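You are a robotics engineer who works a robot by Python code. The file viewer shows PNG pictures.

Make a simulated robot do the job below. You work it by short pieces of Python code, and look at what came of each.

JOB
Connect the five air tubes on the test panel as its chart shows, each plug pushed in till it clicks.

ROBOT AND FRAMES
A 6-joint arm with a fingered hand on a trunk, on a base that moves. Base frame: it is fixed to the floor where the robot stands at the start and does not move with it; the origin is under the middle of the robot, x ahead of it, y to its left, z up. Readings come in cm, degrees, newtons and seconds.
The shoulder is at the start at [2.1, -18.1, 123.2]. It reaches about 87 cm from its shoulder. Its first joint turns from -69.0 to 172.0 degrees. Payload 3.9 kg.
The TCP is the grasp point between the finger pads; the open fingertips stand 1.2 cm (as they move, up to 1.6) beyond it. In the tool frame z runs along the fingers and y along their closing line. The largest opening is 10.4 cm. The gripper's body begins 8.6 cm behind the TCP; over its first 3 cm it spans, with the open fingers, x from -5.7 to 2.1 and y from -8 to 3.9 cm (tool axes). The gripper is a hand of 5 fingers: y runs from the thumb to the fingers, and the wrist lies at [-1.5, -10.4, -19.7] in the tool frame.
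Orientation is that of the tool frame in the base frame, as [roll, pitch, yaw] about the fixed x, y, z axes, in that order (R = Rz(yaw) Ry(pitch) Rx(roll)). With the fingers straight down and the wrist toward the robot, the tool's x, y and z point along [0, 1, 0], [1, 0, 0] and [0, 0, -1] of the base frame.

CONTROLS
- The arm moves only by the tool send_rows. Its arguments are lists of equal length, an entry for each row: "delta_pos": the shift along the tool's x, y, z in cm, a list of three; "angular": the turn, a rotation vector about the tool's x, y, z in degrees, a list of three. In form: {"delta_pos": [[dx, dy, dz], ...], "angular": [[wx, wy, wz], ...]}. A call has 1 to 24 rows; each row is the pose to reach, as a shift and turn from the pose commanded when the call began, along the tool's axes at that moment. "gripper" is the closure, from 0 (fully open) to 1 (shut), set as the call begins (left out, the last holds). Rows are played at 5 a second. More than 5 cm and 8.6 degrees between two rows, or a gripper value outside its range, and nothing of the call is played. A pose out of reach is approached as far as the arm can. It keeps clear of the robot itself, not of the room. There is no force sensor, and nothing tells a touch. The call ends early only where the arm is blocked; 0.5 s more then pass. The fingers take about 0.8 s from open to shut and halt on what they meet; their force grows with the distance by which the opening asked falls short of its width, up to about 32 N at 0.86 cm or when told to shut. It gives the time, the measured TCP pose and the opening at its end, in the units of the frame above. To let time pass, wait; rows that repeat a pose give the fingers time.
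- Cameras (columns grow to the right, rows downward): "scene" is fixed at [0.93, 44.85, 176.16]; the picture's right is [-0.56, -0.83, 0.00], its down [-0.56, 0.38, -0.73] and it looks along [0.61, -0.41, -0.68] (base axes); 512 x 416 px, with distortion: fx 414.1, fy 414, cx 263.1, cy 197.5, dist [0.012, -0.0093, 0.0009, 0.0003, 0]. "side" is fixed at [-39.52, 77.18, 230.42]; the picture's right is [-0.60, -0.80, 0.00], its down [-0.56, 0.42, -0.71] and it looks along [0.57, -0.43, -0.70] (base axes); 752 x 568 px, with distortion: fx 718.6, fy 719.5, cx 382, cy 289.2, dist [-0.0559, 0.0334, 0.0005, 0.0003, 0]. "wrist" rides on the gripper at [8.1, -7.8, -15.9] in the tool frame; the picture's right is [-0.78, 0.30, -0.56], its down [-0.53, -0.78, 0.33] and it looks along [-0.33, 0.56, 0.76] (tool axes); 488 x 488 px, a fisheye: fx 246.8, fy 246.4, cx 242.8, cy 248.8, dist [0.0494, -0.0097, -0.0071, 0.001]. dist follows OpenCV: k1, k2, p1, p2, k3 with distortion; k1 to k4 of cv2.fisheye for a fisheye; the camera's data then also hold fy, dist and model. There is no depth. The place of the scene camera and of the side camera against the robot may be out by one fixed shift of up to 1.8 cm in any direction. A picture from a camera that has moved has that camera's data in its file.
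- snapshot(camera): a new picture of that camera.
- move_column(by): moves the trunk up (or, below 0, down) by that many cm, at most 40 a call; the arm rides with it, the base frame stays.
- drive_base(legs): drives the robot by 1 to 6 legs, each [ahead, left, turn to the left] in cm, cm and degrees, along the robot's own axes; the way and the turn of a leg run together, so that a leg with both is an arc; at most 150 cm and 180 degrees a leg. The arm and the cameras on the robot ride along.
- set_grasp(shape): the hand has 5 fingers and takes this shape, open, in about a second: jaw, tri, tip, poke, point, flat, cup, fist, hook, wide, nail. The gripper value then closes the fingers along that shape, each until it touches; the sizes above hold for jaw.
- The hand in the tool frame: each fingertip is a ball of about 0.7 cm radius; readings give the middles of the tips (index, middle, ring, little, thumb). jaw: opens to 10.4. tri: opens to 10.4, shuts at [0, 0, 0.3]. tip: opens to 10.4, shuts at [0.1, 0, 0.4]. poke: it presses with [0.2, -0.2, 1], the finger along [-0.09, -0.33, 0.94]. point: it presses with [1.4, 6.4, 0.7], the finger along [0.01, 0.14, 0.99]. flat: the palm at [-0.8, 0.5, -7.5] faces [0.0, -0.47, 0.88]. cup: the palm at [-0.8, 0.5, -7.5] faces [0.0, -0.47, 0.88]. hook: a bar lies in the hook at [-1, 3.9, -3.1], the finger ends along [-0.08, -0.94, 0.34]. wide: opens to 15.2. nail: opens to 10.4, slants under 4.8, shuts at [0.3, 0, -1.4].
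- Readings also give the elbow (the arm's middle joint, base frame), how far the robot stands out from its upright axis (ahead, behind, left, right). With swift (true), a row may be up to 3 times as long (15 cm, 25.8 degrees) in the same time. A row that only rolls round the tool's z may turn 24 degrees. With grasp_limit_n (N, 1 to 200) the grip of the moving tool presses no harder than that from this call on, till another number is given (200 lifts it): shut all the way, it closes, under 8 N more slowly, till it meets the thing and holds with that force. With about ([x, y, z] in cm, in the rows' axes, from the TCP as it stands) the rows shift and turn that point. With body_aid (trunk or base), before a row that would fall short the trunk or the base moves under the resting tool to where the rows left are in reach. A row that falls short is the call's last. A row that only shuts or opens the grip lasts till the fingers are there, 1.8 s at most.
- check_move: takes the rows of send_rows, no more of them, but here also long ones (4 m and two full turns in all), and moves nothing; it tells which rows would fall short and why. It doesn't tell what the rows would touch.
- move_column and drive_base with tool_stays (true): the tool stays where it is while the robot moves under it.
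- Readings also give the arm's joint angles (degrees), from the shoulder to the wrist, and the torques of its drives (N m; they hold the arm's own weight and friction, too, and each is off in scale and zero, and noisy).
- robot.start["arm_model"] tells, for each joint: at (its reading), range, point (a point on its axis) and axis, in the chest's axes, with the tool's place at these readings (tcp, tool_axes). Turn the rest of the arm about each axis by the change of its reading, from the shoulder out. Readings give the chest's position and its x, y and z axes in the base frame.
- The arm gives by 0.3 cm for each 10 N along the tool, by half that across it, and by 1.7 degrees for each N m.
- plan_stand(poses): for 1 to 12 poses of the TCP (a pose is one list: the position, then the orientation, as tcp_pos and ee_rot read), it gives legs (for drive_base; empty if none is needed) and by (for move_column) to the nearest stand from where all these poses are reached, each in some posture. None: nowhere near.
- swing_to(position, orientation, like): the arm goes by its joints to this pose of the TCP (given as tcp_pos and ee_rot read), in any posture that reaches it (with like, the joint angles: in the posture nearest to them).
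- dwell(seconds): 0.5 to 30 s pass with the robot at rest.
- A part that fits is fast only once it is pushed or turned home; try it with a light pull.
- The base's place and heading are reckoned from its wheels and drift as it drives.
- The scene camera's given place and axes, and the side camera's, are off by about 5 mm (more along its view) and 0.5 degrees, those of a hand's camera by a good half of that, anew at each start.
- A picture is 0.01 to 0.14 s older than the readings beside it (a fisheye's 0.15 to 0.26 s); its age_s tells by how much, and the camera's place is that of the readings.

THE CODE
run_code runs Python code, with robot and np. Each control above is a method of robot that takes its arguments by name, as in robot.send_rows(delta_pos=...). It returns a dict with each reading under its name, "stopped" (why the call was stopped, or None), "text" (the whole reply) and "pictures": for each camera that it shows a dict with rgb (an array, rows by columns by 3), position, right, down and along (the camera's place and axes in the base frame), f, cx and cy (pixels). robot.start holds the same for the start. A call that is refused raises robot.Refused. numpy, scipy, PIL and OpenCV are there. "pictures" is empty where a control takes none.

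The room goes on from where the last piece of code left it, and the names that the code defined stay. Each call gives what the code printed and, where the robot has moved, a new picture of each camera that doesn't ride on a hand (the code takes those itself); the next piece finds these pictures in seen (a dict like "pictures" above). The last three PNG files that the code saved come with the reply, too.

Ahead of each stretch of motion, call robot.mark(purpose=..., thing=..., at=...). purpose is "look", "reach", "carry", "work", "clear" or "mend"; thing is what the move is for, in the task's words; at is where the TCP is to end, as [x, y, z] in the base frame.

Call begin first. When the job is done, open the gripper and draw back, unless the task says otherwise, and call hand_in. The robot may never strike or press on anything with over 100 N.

Request:
begin()

```text
The code runs in /workdir/runs/start0.
clock: 0.0
tcp_pos: [40.32, -18.08, 97.9]
ee_rot: [-180.0, -0.3, 90.0]
finger_gap: 10.36
shape: jaw
fingertips: [[0.55, 5.84, 0.25], [-1.03, 5.93, 0.41], [-2.76, 5.99, -0.04], [-4.27, 5.72, -1.85], [0.03, -5.89, 0.23]]
joint angles: [-36.4, 147.3, 0.0, 142.3, 11.5, -40.7, 139.4]
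joint torques: [11.24, 3.75, 0.96, -0.76, -0.48, -0.66, 0.14]
elbow: [21.85, -35.94, 142.82]
trunk travel left (down, up): [-33.6, 12.1]
robot x, y, heading: [0.13, -0.12, 0.1]
stands out: [47.8, 28.4, 28.4, 43.8]
chest position: [-1.7, -0.23, 123.26]
chest axes: [[0.9992, 0.0001, -0.0409], [0.0, 1.0, 0.0027], [0.0409, -0.0027, 0.9992]]
at 0 s; pictures: scene, side
```

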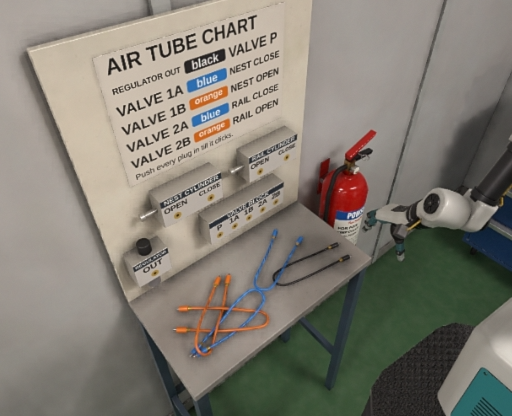

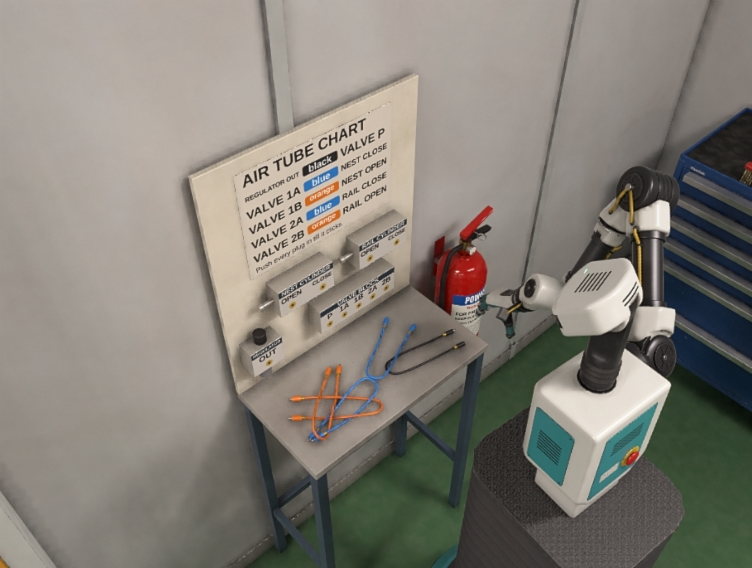

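```python
import numpy as np, cv2, json, os
from PIL import Image
s=robot.start
for k,v in s.items():
    if k not in('pictures',): print(k, v)
for c,p in s['pictures'].items():
    print(c,{k:(v if k!='rgb' else v.shape) for k,v in p.items()})
def crop(img,box,sc,name):
    im=Image.fromarray(img).crop(box); im=im.resize((int(im.width*sc),int(im.height*sc)),Image.LANCZOS); im.save(name)
crop(s['pictures']['scene']['rgb'],(100,110,380,410),4,'a.png')
crop(s['pictures']['side']['rgb'],(220,190,500,490),4,'b.png')
w=robot.snapshot(camera='wrist')
print(w.keys(), w['text'])
Image.fromarray(w['pictures']['wrist']['rgb']).resize((976,976),Image.LANCZOS).save('c.png')
print({k:(v if k!='rgb' else v.shape) for k,v in w['pictures']['wrist'].items()})
```

```text
stopped None
text clock: 0.0
tcp_pos: [40.32, -18.08, 97.9]
ee_rot: [-180.0, -0.3, 90.0]
finger_gap: 10.36
shape: jaw
fingertips: [[0.55, 5.84, 0.25], [-1.03, 5.93, 0.41], [-2.76, 5.99, -0.04], [-4.27, 5.72, -1.85], [0.03, -5.89, 0.23]]
joint angles: [-36.4, 147.3, 0.0, 142.3, 11.5, -40.7, 139.4]
joint torques: [11.24, 3.75, 0.96, -0.76, -0.48, -0.66, 0.14]
elbow: [21.85, -35.94, 142.82]
trunk travel left (down, up): [-33.6, 12.1]
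robot x, y, heading: [0.13, -0.12, 0.1]
stands out: [47.8, 28.4, 28.4, 43.8]
chest position: [-1.7, -0.23, 123.26]
chest axes: [[0.9992, 0.0001, -0.0409], [0.0, 1.0, 0.0027], [0.0409, -0.0027, 0.9992]]
clock 0.0
tcp_pos [40.32, -18.08, 97.9]
ee_rot [-180.0, -0.3, 90.0]
finger_gap 10.36
shape jaw
fingertips [[0.55, 5.84, 0.25], [-1.03, 5.93, 0.41], [-2.76, 5.99, -0.04], [-4.27, 5.72, -1.85], [0.03, -5.89, 0.23]]
joint angles [-36.4, 147.3, 0.0, 142.3, 11.5, -40.7, 139.4]
joint torques [11.24, 3.75, 0.96, -0.76, -0.48, -0.66, 0.14]
elbow [21.85, -35.94, 142.82]
trunk travel left (down, up) [-33.6, 12.1]
robot x, y, heading [0.13, -0.12, 0.1]
stands out [47.8, 28.4, 28.4, 43.8]
chest position [-1.7, -0.23, 123.26]
chest axes [[0.9992, 0.0001, -0.0409], [0.0, 1.0, 0.0027], [0.0409, -0.0027, 0.9992]]
arm_model {'at': [-36.41, 147.33, 0.0, 142.27, 11.49, -40.67, 139.38], 'range': [[-66.0, 170.0], [-23.0, 147.0], [0.0, 0.0], [2.0, 144.0], [-164.0, 164.0], [-115.0, 115.0], [-172.0, 172.0]], 'point': [[3.88, -10.83, 0.13], [3.88, -17.8, 0.15], [8.83, -23.14, 6.9], [22.8, -35.61, 20.86], [26.56, -32.48, 11.98], [31.68, -19.04, -4.02], [35.17, -19.03, -8.27]], 'axis': [[-0.0001, -1.0, 0.0027], [-0.8053, 0.0017, 0.5928], [0.0, 0.0, 0.0], [0.3201, 0.8429, 0.4325], [0.0982, 0.4245, -0.9001], [0.5015, 0.7601, 0.4132], [0.6347, 0.0014, -0.7728]], 'slides': [False, False, False, False, False, False, False], 'tcp': [42.94, -17.51, -23.29], 'tool_axes': [[-0.0021, 1.0, 0.0001], [0.9991, 0.0021, 0.0418], [0.0418, 0.0002, -0.9991]]}
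scene {'position': array([  0.93,  44.85, 176.16]), 'right': array([-0.5595, -0.8289,  0.    ]), 'down': array([-0.5638,  0.3806, -0.733 ]), 'along': array([ 0.6075, -0.4101, -0.6803]), 'f': 414.1, 'cx': 263.1, 'cy': 197.5, 'fy': 414.0, 'dist': array([ 0.012 , -0.0093,  0.0009,  0.0003,  0.    ]), 'model': 'radial', 'age_s': 0.02, 'rgb': (416, 512, 3)}
wrist {'position': array([ 32.26, -10.08, 113.88]), 'right': array([ 0.2972, -0.778 ,  0.5536]), 'down': array([-0.776 , -0.5346, -0.3347]), 'along': array([ 0.5563, -0.3301, -0.7626]), 'f': 246.8, 'cx': 242.8, 'cy': 248.8, 'fy': 246.4, 'dist': array([ 0.0494, -0.0097, -0.0071,  0.001 ]), 'model': 'fisheye', 'age_s': 0.215, 'rgb': (488, 488, 3)}
side {'position': array([-39.52,  77.18, 230.42]), 'right': array([-0.5964, -0.8027,  0.    ]), 'down': array([-0.5614,  0.4171, -0.7147]), 'along': array([ 0.5737, -0.4263, -0.6994]), 'f': 718.6, 'cx': 382.0, 'cy': 289.2, 'fy': 719.5, 'dist': array([-0.0559,  0.0334,  0.0005,  0.0003,  0.    ]), 'model': 'radial', 'age_s': 0.05, 'rgb': (568, 752, 3)}
dict_keys(['stopped', 'text', 'taken', 'pictures']) taken
{'position': array([ 32.26, -10.08, 113.88]), 'right': array([ 0.2972, -0.778 ,  0.5536]), 'down': array([-0.776 , -0.5346, -0.3347]), 'along': array([ 0.5563, -0.3301, -0.7626]), 'f': 246.8, 'cx': 242.8, 'cy': 248.8, 'fy': 246.4, 'dist': array([ 0.0494, -0.0097, -0.0071,  0.001 ]), 'model': 'fisheye', 'age_s': 0.215, 'rgb': (488, 488, 3)}
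at 0 s; pictures: a.png, b.png, c.png
```

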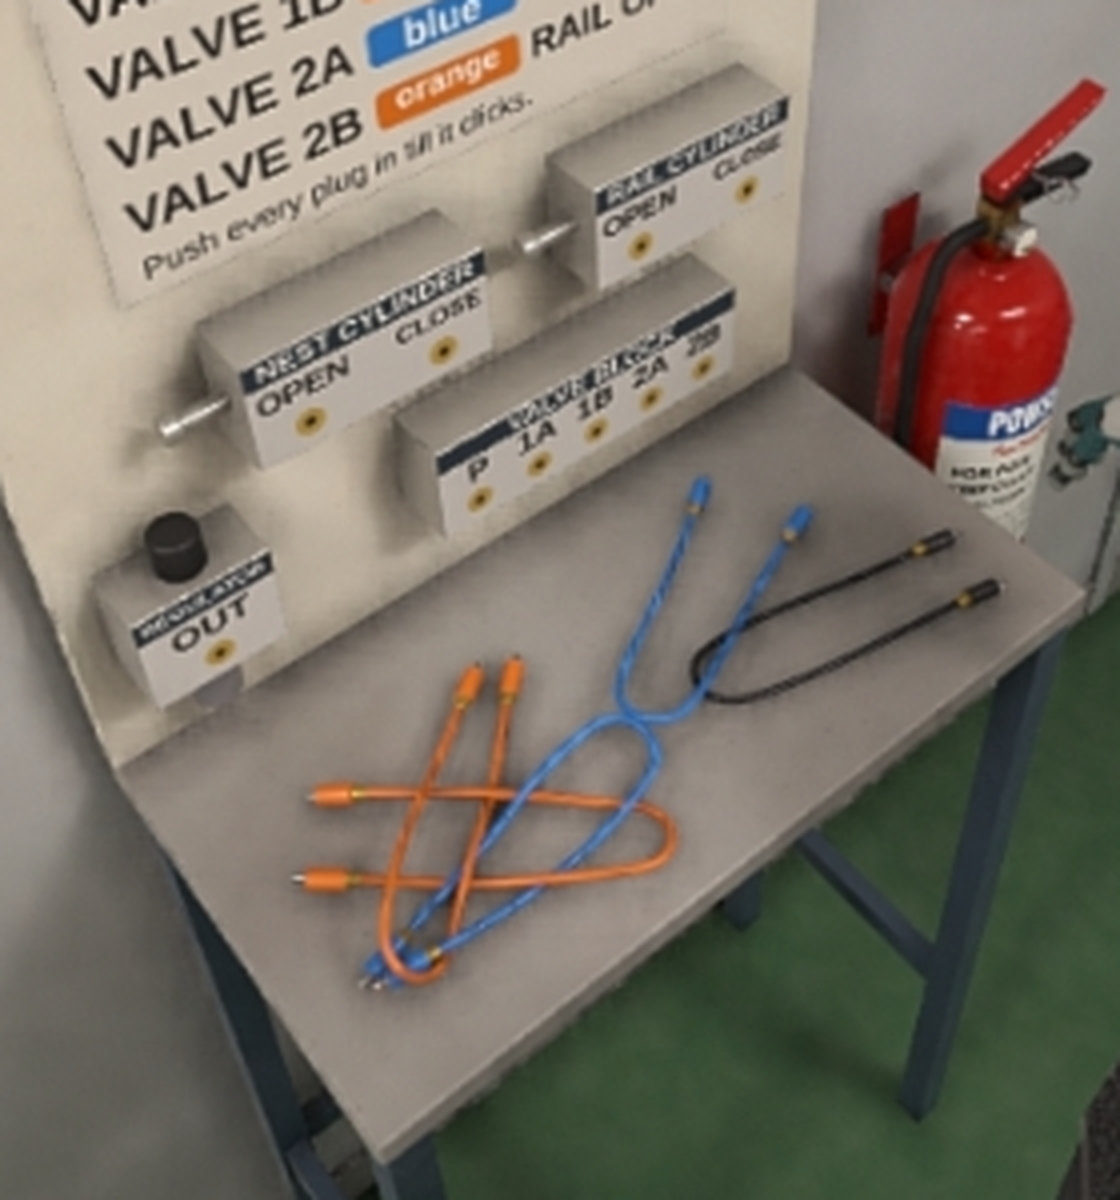

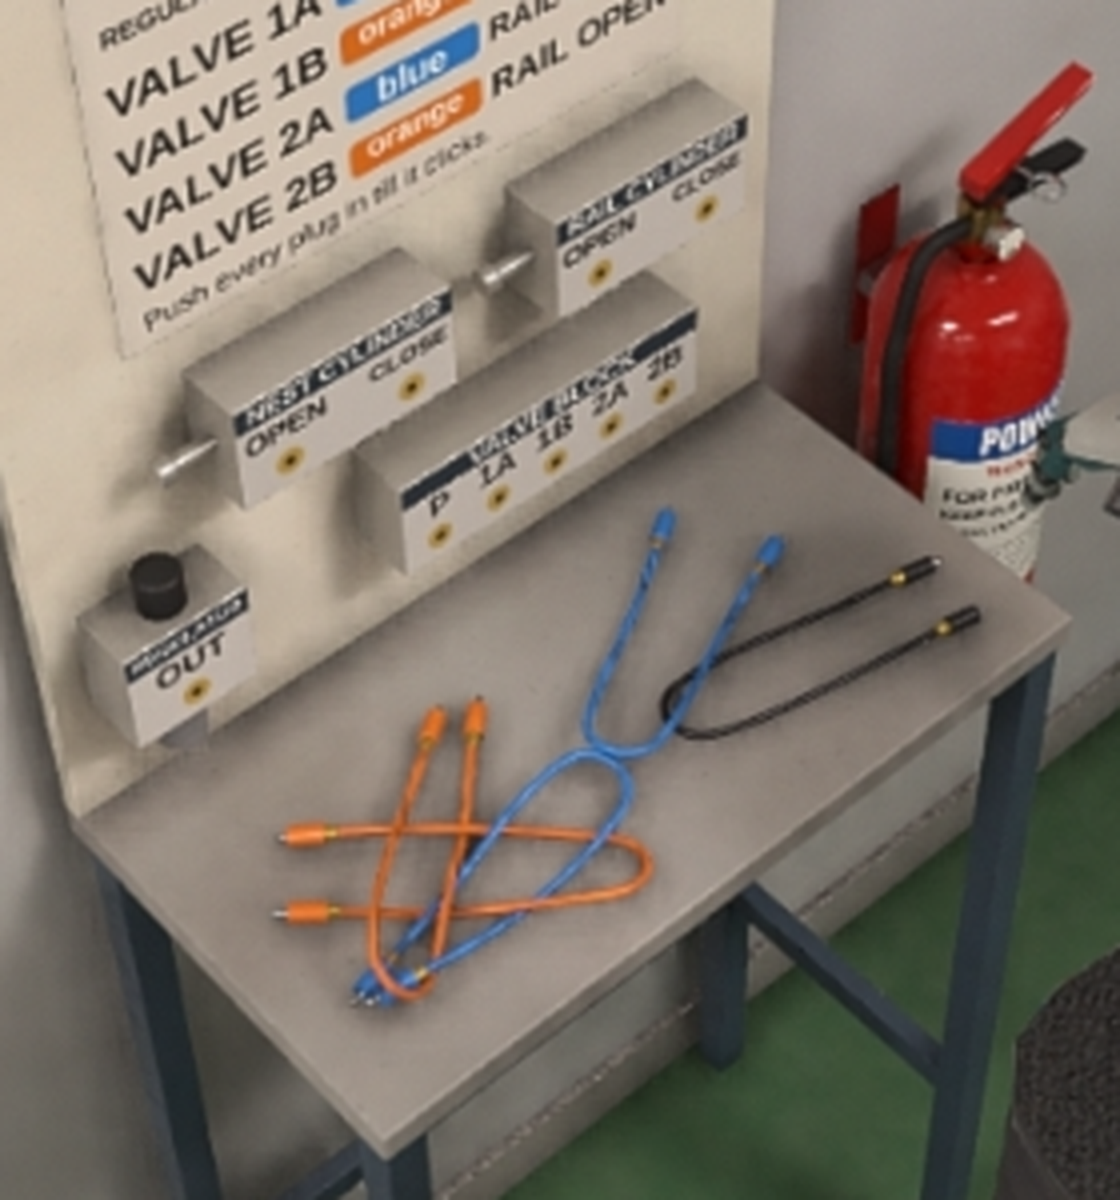

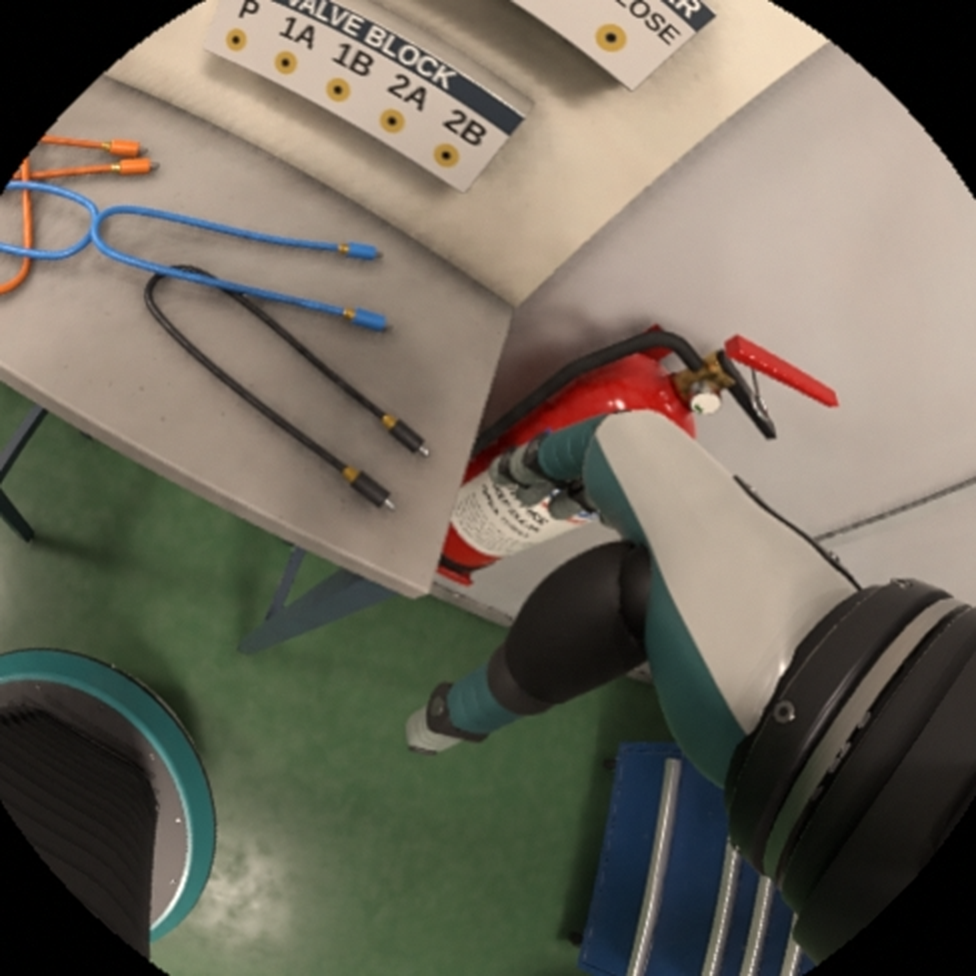

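```python
from scipy.spatial.transform import Rotation as Rot
from scipy.optimize import least_squares
def camR(p):
    M=np.array([p['right'],p['down'],p['along']],float).T
    U,_,Vt=np.linalg.svd(M); return U@Vt
def Kof(p): return np.array([[p['f'],0,p['cx']],[0,p['fy'],p['cy']],[0,0,1.]])
def proj(p,X):
    X=np.atleast_2d(np.array(X,float))
    c=(X-p['position'])@camR(p)
    if p['model']=='fisheye':
        r=np.hypot(c[:,0],c[:,1]); th=np.arctan2(r,c[:,2]); k=p['dist']
        d=th*(1+k[0]*th**2+k[1]*th**4+k[2]*th**6+k[3]*th**8)
        r=np.maximum(r,1e-9)
        return np.c_[p['cx']+p['f']*d*c[:,0]/r, p['cy']+p['fy']*d*c[:,1]/r]
    uv,_=cv2.projectPoints(c,np.zeros(3),np.zeros(3),Kof(p),np.array(p['dist'],float))
    return uv[:,0]
def ray(p,uv):
    u,v=uv
    if p['model']=='fisheye':
        x=(u-p['cx'])/p['f']; y=(v-p['cy'])/p['fy']; d=np.hypot(x,y); k=p['dist']; th=d
        for _ in range(30):
            f=th*(1+k[0]*th**2+k[1]*th**4+k[2]*th**6+k[3]*th**8)-d
            df=1+3*k[0]*th**2+5*k[1]*th**4+7*k[2]*th**6+9*k[3]*th**8
            th-=f/df
        c=np.array([np.sin(th)*x/max(d,1e-9),np.sin(th)*y/max(d,1e-9),np.cos(th)])
    else:
        n=cv2.undistortPoints(np.array([[[u,v]]],float),Kof(p),np.array(p['dist'],float))[0,0]
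        c=np.array([n[0],n[1],1]); c/=np.linalg.norm(c)
    return camR(p)@c
def tri(obs):
    A=np.zeros((3,3)); b=np.zeros(3)
    for p,uv in obs:
        d=ray(p,uv); M=np.eye(3)-np.outer(d,d); A+=M; b+=M@p['position']
    X=np.linalg.solve(A,b)
    return X,[np.round(proj(p,X)[0]-uv,1) for p,uv in obs]
def onplane(p,uv,n,c):
    d=ray(p,uv); n=np.array(n,float); t=(c-n@p['position'])/(n@d); return p['position']+t*d
def onz(p,uv,z): return onplane(p,uv,[0,0,1],z)
np.set_printoptions(precision=2,suppress=True,linewidth=160)
S0=s['pictures']['scene']; D0=s['pictures']['side']; W0=w['pictures']['wrist']
def A(x,y): return (100+(x+.5)/4-.5,110+(y+.5)/4-.5)
def B(x,y): return (220+(x+.5)/4-.5,190+(y+.5)/4-.5)
def C(x,y): return ((x+.5)/2-.5,(y+.5)/2-.5)
pts={'P':((480,498),(440,535),(236,39)),'1A':((539,464),(498,497),(286,62)),'1B':((596,430),(555,461),(338,89)),'2A':((651,398),(611,426),(392,120)),'2B':((703,367),(665,391),(446,155)),
'RC':((746,189),(706,208),(611,37)),'RO':((640,245),(600,271),None),'NC':((443,350),(411,386),None),'NO':((310,420),(290,459),None),'OUT':((220,652),(197,690),None),
'tabFR':((1086,595),(1071,620),(428,592)),'tabBR':((797,366),(762,380),(516,305)),'tabFL':((382,1152),(387,1140),None),'tabBL':((118,770),(78,820),None),
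'k1':((938,543),(921,570),(406,436)),'k2':((986,590),(963,619),(371,490)),'b1':((700,492),(664,524),(362,251)),'b2':((799,520),(770,550),(371,320)),
'o1':((469,683),(433,724),(125,148)),'o2':((512,675),(476,716),(135,165)),'o3':((333,795),(305,834),None),'o4':((327,880),(308,912),None)}
for k,(a,b,c) in pts.items():
    o=[(S0,A(*a)),(D0,B(*b))]
    X,e=tri(o); t=f'{k} SD {X} {e}'
    if c: X,e=tri(o+[(W0,C(*c))]); t+=f' | +W {X} {e}'
    print(t)
```

```text
P SD [70.13 12.44 93.37] [array([-0.5, -2. ]), array([0.6, 2.1])] | +W [66.43 14.42 97.53] [array([-1.3, -0.9]), array([1.4, 3. ]), array([ 3.2, -1.8])]
1A SD [71.9   6.78 91.84] [array([-0.4, -2.1]), array([0.5, 2.2])] | +W [67.01  9.65 97.45] [array([-1.2, -1.2]), array([1.2, 3.1]), array([ 3.1, -1.5])]
1B SD [77.09 -1.24 86.19] [array([ 0. , -1.7]), array([0. , 1.9])] | +W [67.55  4.89 97.41] [array([-1.1, -1.1]), array([1., 3.]), array([ 3.1, -1.4])]
2A SD [ 90.   -15.13  71.26] [array([ 0.4, -1. ]), array([-0.4,  1.2])] | +W [68.07  0.1  97.36] [array([-1. , -1.1]), array([0.8, 2.8]), array([ 2.9, -1. ])]
2B SD [106.46 -32.92  52.35] [array([ 0.2, -0.1]), array([-0.2,  0.1])] | +W [68.74 -4.74 97.21] [array([-0.9, -1.1]), array([0.6, 2.8]), array([ 2.9, -0.8])]
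RC SD [ 80.88 -17.4   99.27] [array([-0.5, -0. ]), array([ 0.6, -0. ])] | +W [ 69.1   -8.11 111.28] [array([-0.8, -2. ]), array([0.4, 2.5]), array([1.5, 0.4])]
RO SD [82.76 -9.24 96.28] [array([ 0.3, -0.2]), array([-0.4,  0.2])]
NC SD [ 73.36  12.14 104.23] [array([ 0.5, -1.8]), array([-0.4,  1.9])]
NO SD [ 69.56  22.93 107.24] [array([ 0.1, -2.3]), array([0. , 2.3])]
OUT SD [66.16 32.48 95.82] [array([-1. , -2.5]), array([1.1, 2.4])]
tabFR SD [ 41.91 -16.87  91.34] [array([ 0.4, -1. ]), array([-0.4,  1. ])] | +W [ 44.07 -20.17  86.77] [array([ 0.5, -0.8]), array([1.5, 1.9]), array([-0. , -4.7])]
tabBR SD [ 84.07 -26.21  74.26] [array([-1.4, -1.5]), array([1.6, 1.7])] | +W [ 74.14 -17.75  86.49] [array([-1.3, -1.6]), array([1.2, 2.7]), array([ 1.4, -0.3])]
tabFL SD [38.2  37.29 87.25] [array([-2.3, -1.2]), array([2.2, 1. ])]
tabBL SD [70.9  39.89 83.67] [array([-1.3, -2.4]), array([1.4, 2.4])]
k1 SD [48.41 -9.37 95.19] [array([ 0.7, -1.3]), array([-0.7,  1.3])] | +W [ 53.27 -14.71  86.78] [array([ 0.1, -0.6]), array([0.7, 2.7]), array([ 2.9, -3.1])]
k2 SD [42.98 -8.13 96.6 ] [array([ 0.3, -0.6]), array([-0.3,  0.6])] | +W [ 47.93 -14.14  87.28] [array([-0.3, -0.3]), array([1.9, 2.3]), array([ 2.2, -4.7])]
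b1 SD [ 45.04  12.86 116.64] [array([-2.1, -1.2]), array([1.9, 1. ])] | +W [66.92 -3.48 86.58] [array([-0.8, -0.7]), array([1. , 3.1]), array([ 3.3, -2. ])]
b2 SD [ 38.44  11.52 119.7 ] [array([ 0.5, -0.3]), array([-0.4,  0.3])] | +W [60.79 -7.9  86.5 ] [array([-0.7, -0.7]), array([1.1, 3. ]), array([ 3.2, -2.5])]
o1 SD [60.07 19.59 89.42] [array([-1.6, -1.7]), array([1.7, 1.7])] | +W [61.26 18.91 87.05] [array([-0.8, -0.6]), array([1.8, 3.4]), array([ 3.4, -3.3])]
o2 SD [58.79 17.17 89.78] [array([-1.6, -1.5]), array([1.7, 1.5])] | +W [60.16 16.32 87.1 ] [array([-0.9, -0.4]), array([1.9, 3.3]), array([ 3.5, -3.5])]
o3 SD [58.74 30.01 87.65] [array([-1.7, -2. ]), array([1.8, 1.9])]
o4 SD [53.83 32.83 87.5 ] [array([-1.9, -1.8]), array([1.9, 1.7])]
at 0 s; pictures: none, as the robot has not moved
```

```python
import time
print(os.cpu_count())
am=s['arm_model']
AX=np.array(am['axis'],float); PT=np.array(am['point'],float); Q0=np.array(am['at'],float); RNG=np.array(am['range'],float)
TA=np.array(am['tool_axes'],float).T; U,_,Vt=np.linalg.svd(TA); TA=U@Vt; TP=np.array(am['tcp'],float)
for i in range(7):
    if i!=2: AX[i]/=np.linalg.norm(AX[i])
def rod(a,t):
    K=np.array([[0,-a[2],a[1]],[a[2],0,-a[0]],[-a[1],a[0],0]]); return np.eye(3)+np.sin(t)*K+(1-np.cos(t))*K@K
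def fk(q):
    R=np.eye(3); t=np.zeros(3); P=[];Ax=[]
    for i in range(7):
        P.append(R@PT[i]+t); Ax.append(R@AX[i])
        if i==2: continue
        r=rod(AX[i],np.radians(q[i]-Q0[i])); t=R@(PT[i]-r@PT[i])+t; R=R@r
    return R@TP+t,R@TA,np.array(P),np.array(Ax)
p,R,P,Ax=fk(np.zeros(7)); print(p);print(R);print(P);print(Ax)
print('wrist in tool',TA.T@(PT[5]-TP),TA.T@(PT[6]-TP),TA.T@AX[6])
print([m for m in dir(robot) if not m.startswith('_')])
crop(W0['rgb'],(150,110,230,270),7,'a.png')
crop(W0['rgb'],(100,0,340,110),5,'b.png')
crop(D0['rgb'],(280,350,400,450),9,'c.png')
```

```text
2
[  0.44 -22.7  -85.27]
[[ 0.   0.8 -0.6]
 [ 1.  -0.  -0. ]
 [-0.  -0.6 -0.8]]
[[  3.88 -10.83   0.13]
 [  3.88 -17.8    0.15]
 [  3.88 -17.83  -9.78]
 [  6.9  -17.89 -32.94]
 [  3.93 -17.92 -42.63]
 [  3.94 -24.14 -63.23]
 [  3.95 -24.16 -68.73]]
[[-0. -1.  0.]
 [-1.  0. -0.]
 [ 0.  0.  0.]
 [-0. -1.  0.]
 [ 0. -0. -1.]
 [-0. -1.  0.]
 [ 0. -0. -1.]]
wrist in tool [ -1.5  -10.45 -19.72] [ -1.5   -7.14 -15.33] [-0.   0.6  0.8]
['Refused', 'start']
at 0 s; pictures: a.png, b.png, c.png
```

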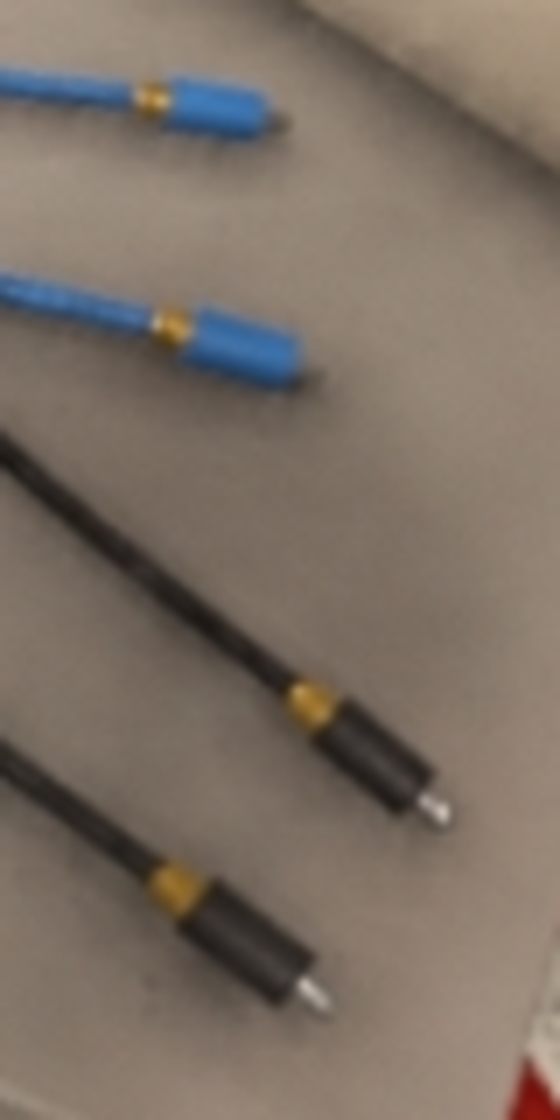

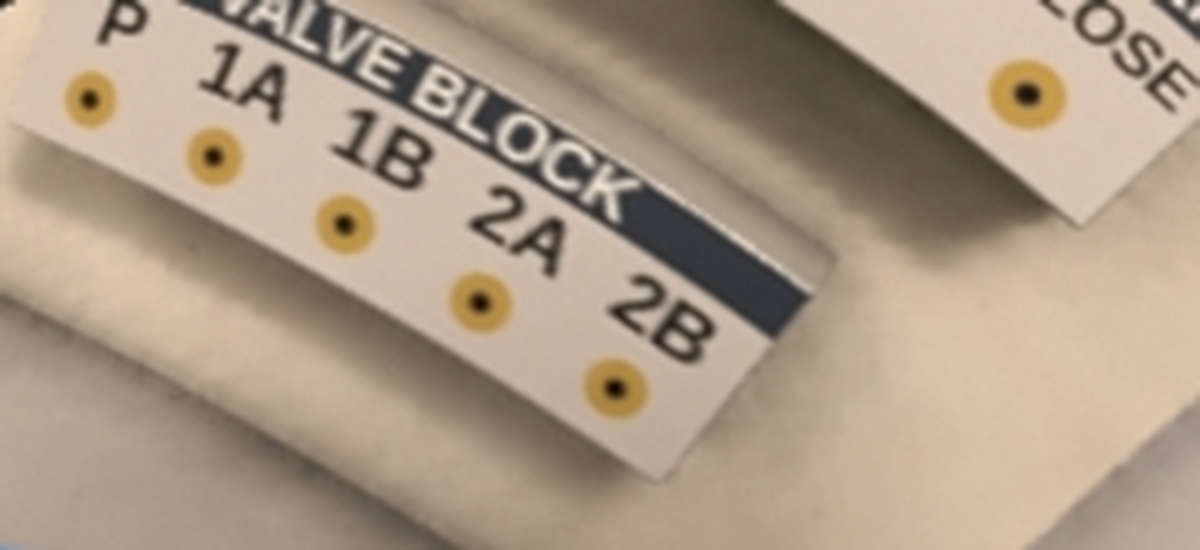

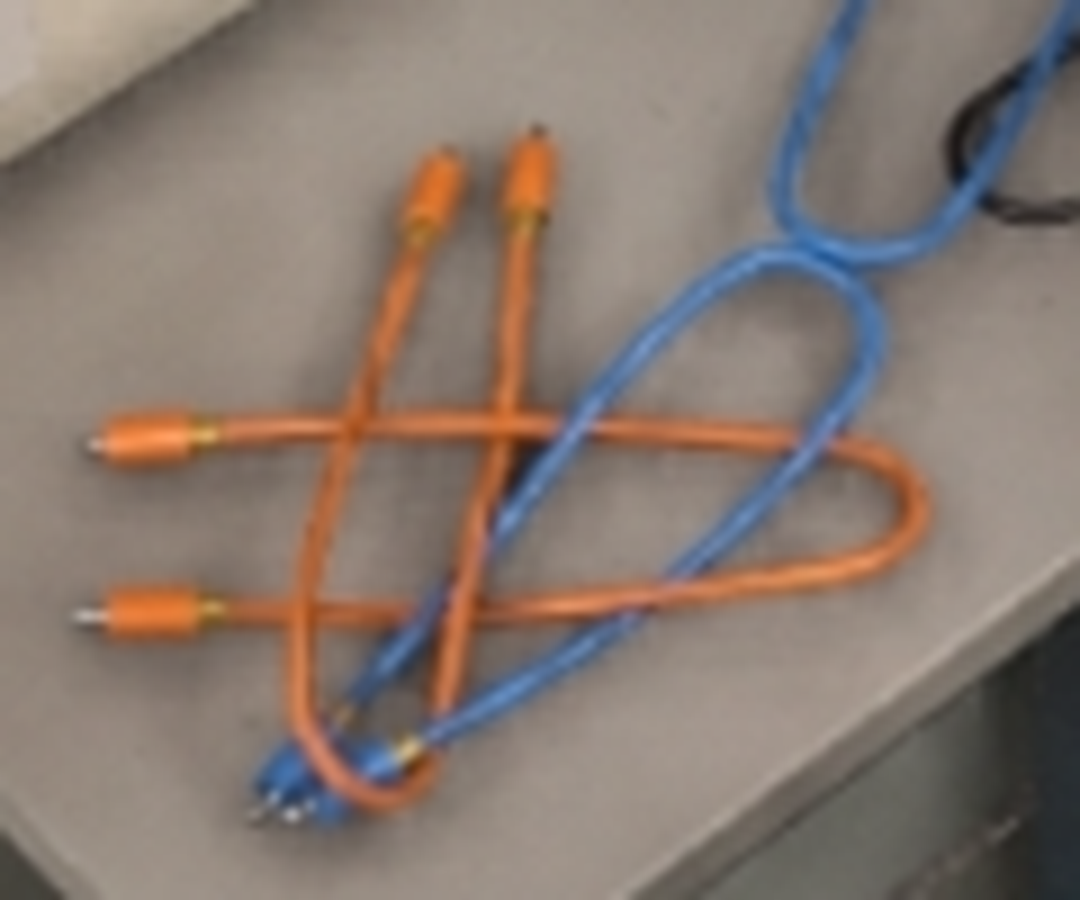

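```python
def ring_center(img,uv,r):
    # centroid of the filled brass ring near uv
    sc=8; u0=int(round(uv[0]))-r; v0=int(round(uv[1]))-r
    if u0<0 or v0<0 or u0+2*r+1>img.shape[1] or v0+2*r+1>img.shape[0]: return None
    sub=img[v0:v0+2*r+1,u0:u0+2*r+1].astype(np.float32)
    up=cv2.resize(sub,None,fx=sc,fy=sc,interpolation=cv2.INTER_CUBIC)
    yl=(up[...,0]+up[...,1])/2-up[...,2]
    bg=np.median(np.r_[yl[0],yl[-1],yl[:,0],yl[:,-1]]); th=(bg+np.percentile(yl,97))/2
    m=(yl>th).astype(np.uint8)
    cs,_=cv2.findContours(m,cv2.RETR_EXTERNAL,cv2.CHAIN_APPROX_NONE)
    if not cs: return None
    c=max(cs,key=cv2.contourArea); h=cv2.convexHull(c); M=cv2.moments(h)
    if M['m00']<1: return None
    return np.array([u0+(M['m10']/M['m00']+.5)/sc-.5, v0+(M['m01']/M['m00']+.5)/sc-.5]), np.sqrt(M['m00']/np.pi)/sc
PN=['P','1A','1B','2A','2B','RC','RO','NC','NO','OUT']
obs=[]
for k,(a,b,c) in pts.items():
    for nm,p,uv,r in (('S',S0,A(*a),6),('D',D0,B(*b),6),('W',W0,C(*c) if c else None,11)):
        if uv is None: continue
        if k in PN:
            q=ring_center(p['rgb'],uv,r); obs.append((k,nm,q[0],0.25))
        else: obs.append((k,nm,np.array(uv),0.8))
def adj(p,d):
    q=dict(p); R=Rot.from_rotvec(np.radians(d[3:6])).as_matrix()
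    q['position']=p['position']+d[:3]
    for k in('right','down','along'): q[k]=R@p[k]
    return q
plugsK=['k1','k2','b1','b2','o1','o2','o3','o4']
def unpack(x):
    sh=x[:3]; cams={'S':adj(S0,x[3:9]+np.r_[sh,0,0,0]),'D':adj(D0,x[9:15]+np.r_[sh,0,0,0]),'W':adj(W0,x[15:21])}
    ox,oy,oz,yaw,sp,zt=x[21:27]; n=np.array([np.cos(yaw),np.sin(yaw),0]); l=np.array([-n[1],n[0],0]); O=np.array([ox,oy,oz]); X={}
    for i,k in enumerate(PN[:5]): X[k]=O-l*sp*i
    j=27
    for k in PN[5:]: X[k]=O+l*x[j]+np.array([0,0,x[j+1]]); j+=2
    uR,uL,dF,dB=x[j:j+4]; j+=4; O2=np.array([ox,oy,zt])
    X['tabFR']=O2+l*uR+n*dF; X['tabBR']=O2+l*uR+n*dB; X['tabFL']=O2+l*uL+n*dF; X['tabBL']=O2+l*uL+n*dB
    for k in plugsK: X[k]=np.array([x[j],x[j+1],zt+.65]); j+=2
    return cams,X,n,l
def res(x):
    cams,X,n,l=unpack(x)
    r=[(proj(cams[c],X[k])[0]-uv)/sg/(3 if k.startswith('tab') else 1) for k,c,uv,sg in obs]
    r+= [x[:3]/1.0,x[3:6]/.4,x[6:9]/.35,x[9:12]/.4,x[12:15]/.35,x[15:18]/.2,x[18:21]/.2]
    return np.concatenate(r)
x0=np.r_[np.zeros(21),66.4,14.4,97.5,.12,4.8,86.3, -23,14,-13,14,2,14,10,14,18,0, -33,26,-26,4, 53,-15,48,-14,67,-3,61,-8,61,19,60,16,59,30,54,33]
sol=least_squares(res,x0); cams0,X0,nrm,lft=unpack(sol.x)
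print(sol.cost,sol.x[:21]); print('yaw',np.degrees(sol.x[24]),'sp',sol.x[25],'zt',sol.x[26],sol.x[27:41])
for k,v in X0.items(): print(k,v)
cov=np.linalg.inv(sol.jac.T@sol.jac); print(np.sqrt(np.diag(cov))[21:27])
for k,c,uv,sg in obs: print(k,c,np.round(proj(cams0[c],X0[k])[0]-uv,1),end='; ')
def topview(p,z,name,xr=(30,80),yr=(-28,48),sc=14):
    xs=np.arange(xr[1],xr[0],-1/sc); ys=np.arange(yr[1],yr[0],-1/sc)
    G=np.stack(list(np.meshgrid(xs,ys,indexing='ij'))+[np.full((len(xs),len(ys)),z)],-1).reshape(-1,3)
    uv=proj(p,G).reshape(len(xs),len(ys),2).astype(np.float32)
    im=cv2.remap(p['rgb'],uv[...,0],uv[...,1],cv2.INTER_CUBIC).copy()
    for x in range(int(np.ceil(xr[0]/5)*5),int(xr[1])+1,5):
        for y in range(int(np.ceil(yr[0]/5)*5),int(yr[1])+1,5):
            c=(int((yr[1]-y)*sc),int((xr[1]-x)*sc)); cv2.drawMarker(im,c,(255,255,255),cv2.MARKER_CROSS,5,1)
            if x%10==0 and y%10==0: cv2.putText(im,f'{x},{y}',(c[0]+3,c[1]-3),0,.35,(255,255,0),1)
    if name: Image.fromarray(im).save(name)
    return im
topview(cams0['S'],sol.x[26]+.65,'a.png'); topview(cams0['W'],sol.x[26]+.65,'b.png');
```

```text
7.415183936297838 [-0.94  0.47  0.86 -0.16  0.18  0.4   0.16  0.   -0.07  0.01 -0.11 -0.26 -0.    0.37  0.11  0.04 -0.02 -0.03  0.02 -0.02 -0.06]
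yaw 5.79016895214839 sp 4.814302936138336 zt 85.86006635066151 [-22.7   14.03 -13.68  13.98   1.35  13.99  10.38  13.93  18.92  -0.07 -32.88  25.9  -25.74   4.69]
P [66.09 14.55 97.15]
1A [66.58  9.76 97.15]
1B [67.06  4.97 97.15]
2A [67.55  0.18 97.15]
2B [68.04 -4.61 97.15]
RC [ 68.38  -8.04 111.18]
RO [ 67.47   0.93 111.13]
NC [ 65.96  15.89 111.14]
NO [ 65.04  24.88 111.08]
OUT [64.18 33.37 97.09]
tabFR [ 43.8  -20.76  85.86]
tabBR [ 74.07 -17.69  85.86]
tabFL [37.87 37.71 85.86]
tabBL [68.14 40.78 85.86]
k1 [ 52.72 -14.66  86.51]
k2 [ 47.65 -14.34  86.51]
b1 [66.2  -3.35 86.51]
b2 [60.01 -7.76 86.51]
o1 [60.92 19.11 86.51]
o2 [59.83 16.51 86.51]
o3 [58.43 30.3  86.51]
o4 [53.36 33.19 86.51]
[0.31 0.27 0.27 0.   0.03 0.32]
P S [-0.1  0. ]; P D [ 0.1 -0.2]; P W [-0.  0.]; 1A S [ 0. -0.]; 1A D [ 0.1 -0.1]; 1A W [-0.1 -0. ]; 1B S [-0.   0.1]; 1B D [ 0. -0.]; 1B W [-0. -0.]; 2A S [-0.  0.]; 2A D [-0.1  0.1]; 2A W [0. 0.]; 2B S [0.1 0. ]; 2B D [-0.  0.]; 2B W [0.1 0. ]; RC S [ 0.  -0.1]; RC D [-0.  0.]; RC W [-0.  0.]; RO S [ 0.  -0.1]; RO D [-0.   0.1]; NC S [ 0. -0.]; NC D [-0.  0.]; NO S [-0. -0.]; NO D [0.1 0. ]; OUT S [-0.  0.]; OUT D [ 0. -0.]; tabFR S [ 0.6 -0.7]; tabFR D [ 0.6 -0.8]; tabFR W [-0.4  0.7]; tabBR S [-1.8 -0.6]; tabBR D [-0.9  0. ]; tabBR W [-1.   1.4]; tabFL S [-0.7 -0.5]; tabFL D [-0.6 -0.3]; tabBL S [-0.1  0.2]; tabBL D [ 0.9 -0.1]; k1 S [ 0.2 -0.1]; k1 D [-0.7  0.1]; k1 W [0.1 0.3]; k2 S [-0.6  0.2]; k2 D [ 0.2 -0.2]; k2 W [0.  0.2]; b1 S [0.2 0.2]; b1 D [0.1 0.2]; b1 W [ 0.2 -0.4]; b2 S [ 0.2 -0.1]; b2 D [0.3 0.2]; b2 W [ 0.  -0.3]; o1 S [0.3 0.2]; o1 D [0.  0.5]; o1 W [ 0.3 -0.4]; o2 S [0.1 0.4]; o2 D [0.  0.5]; o2 W [ 0.4 -0.2]; o3 S [ 0.1 -0.2]; o3 D [-0.1  0.2]; o4 S [-0.  -0.1]; o4 D [0.  0.1];
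at 0 s; pictures: a.png, b.png
```

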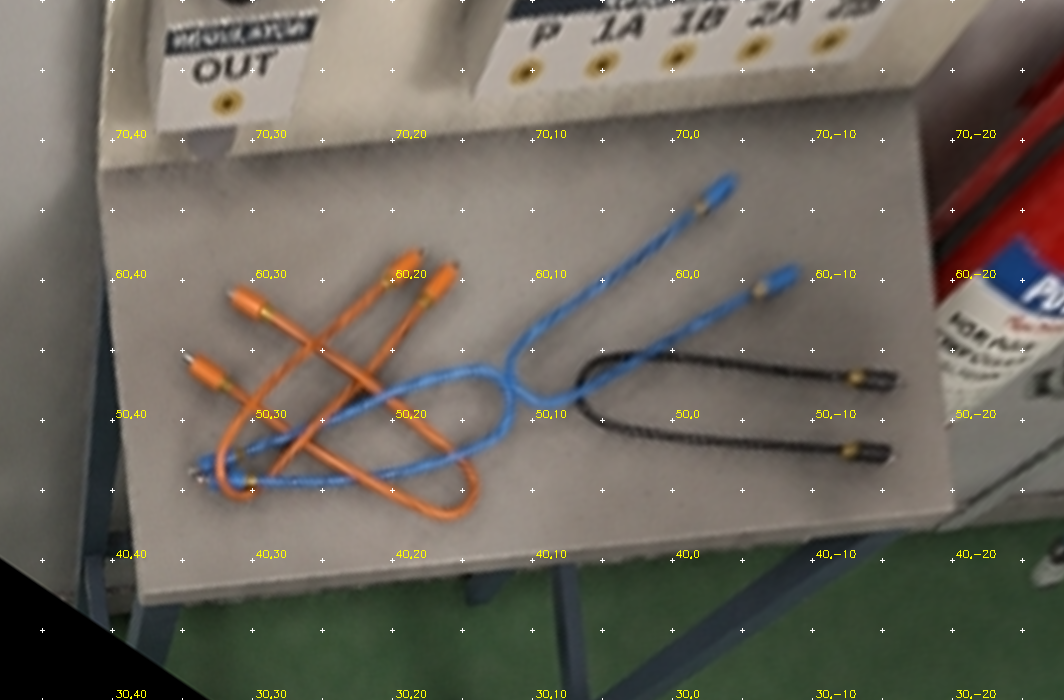

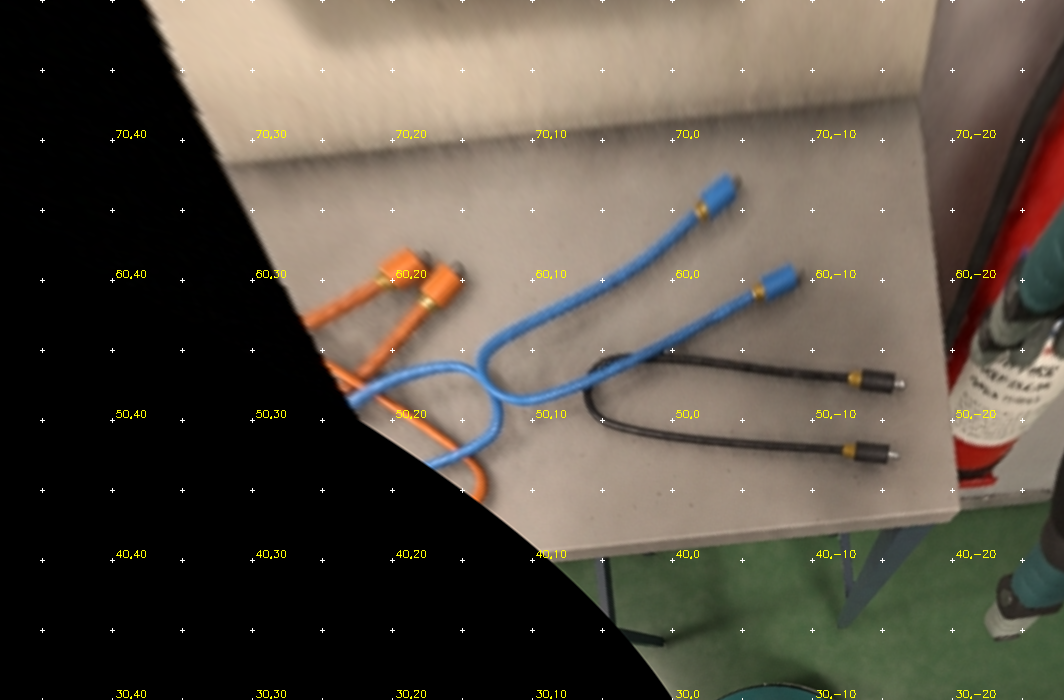

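```python
robot.mark(purpose='reach',thing='first air tube plug',at=[40.3,-18.1,97.9])
r=robot.set_grasp(shape='tip'); print(r['text'])
w1=robot.snapshot(camera='wrist')['pictures']['wrist']
sd=robot.snapshot(camera='side')['pictures']['side']; sc_=robot.snapshot(camera='scene')['pictures']['scene']
crop(w1['rgb'],(170,170,420,420),4,'a.png')
crop(sd['rgb'],(460,255,580,355),9,'b.png')
crop(sc_['rgb'],(350,175,480,275),8,'c.png')
```

```text
clock: 0.9
tcp_pos: [40.27, -18.11, 97.91]
ee_rot: [-180.0, -0.4, 90.1]
finger_gap: 10.34
shape: tip
fingertips: [[0.04, 5.81, 0.3], [-0.88, -0.41, -4.14], [-2.48, -0.81, -4.96], [-3.6, -0.93, -5.58], [0.03, -5.89, 0.23]]
joint angles: [-36.4, 147.1, 0.0, 142.4, 11.6, -40.7, 139.2]
joint torques: [11.4, 4.22, 1.1, -0.74, -0.53, -0.63, 0.11]
elbow: [21.92, -36.1, 142.81]
trunk travel left (down, up): [-33.6, 12.1]
robot x, y, heading: [0.13, -0.12, 0.1]
stands out: [46.9, 28.4, 28.4, 43.9]
chest position: [-1.71, -0.24, 123.26]
chest axes: [[0.9992, 0.0001, -0.0408], [0.0, 1.0, 0.0027], [0.0408, -0.0027, 0.9992]]
at 1 s; pictures: scene, side, a.png, b.png, c.png
```

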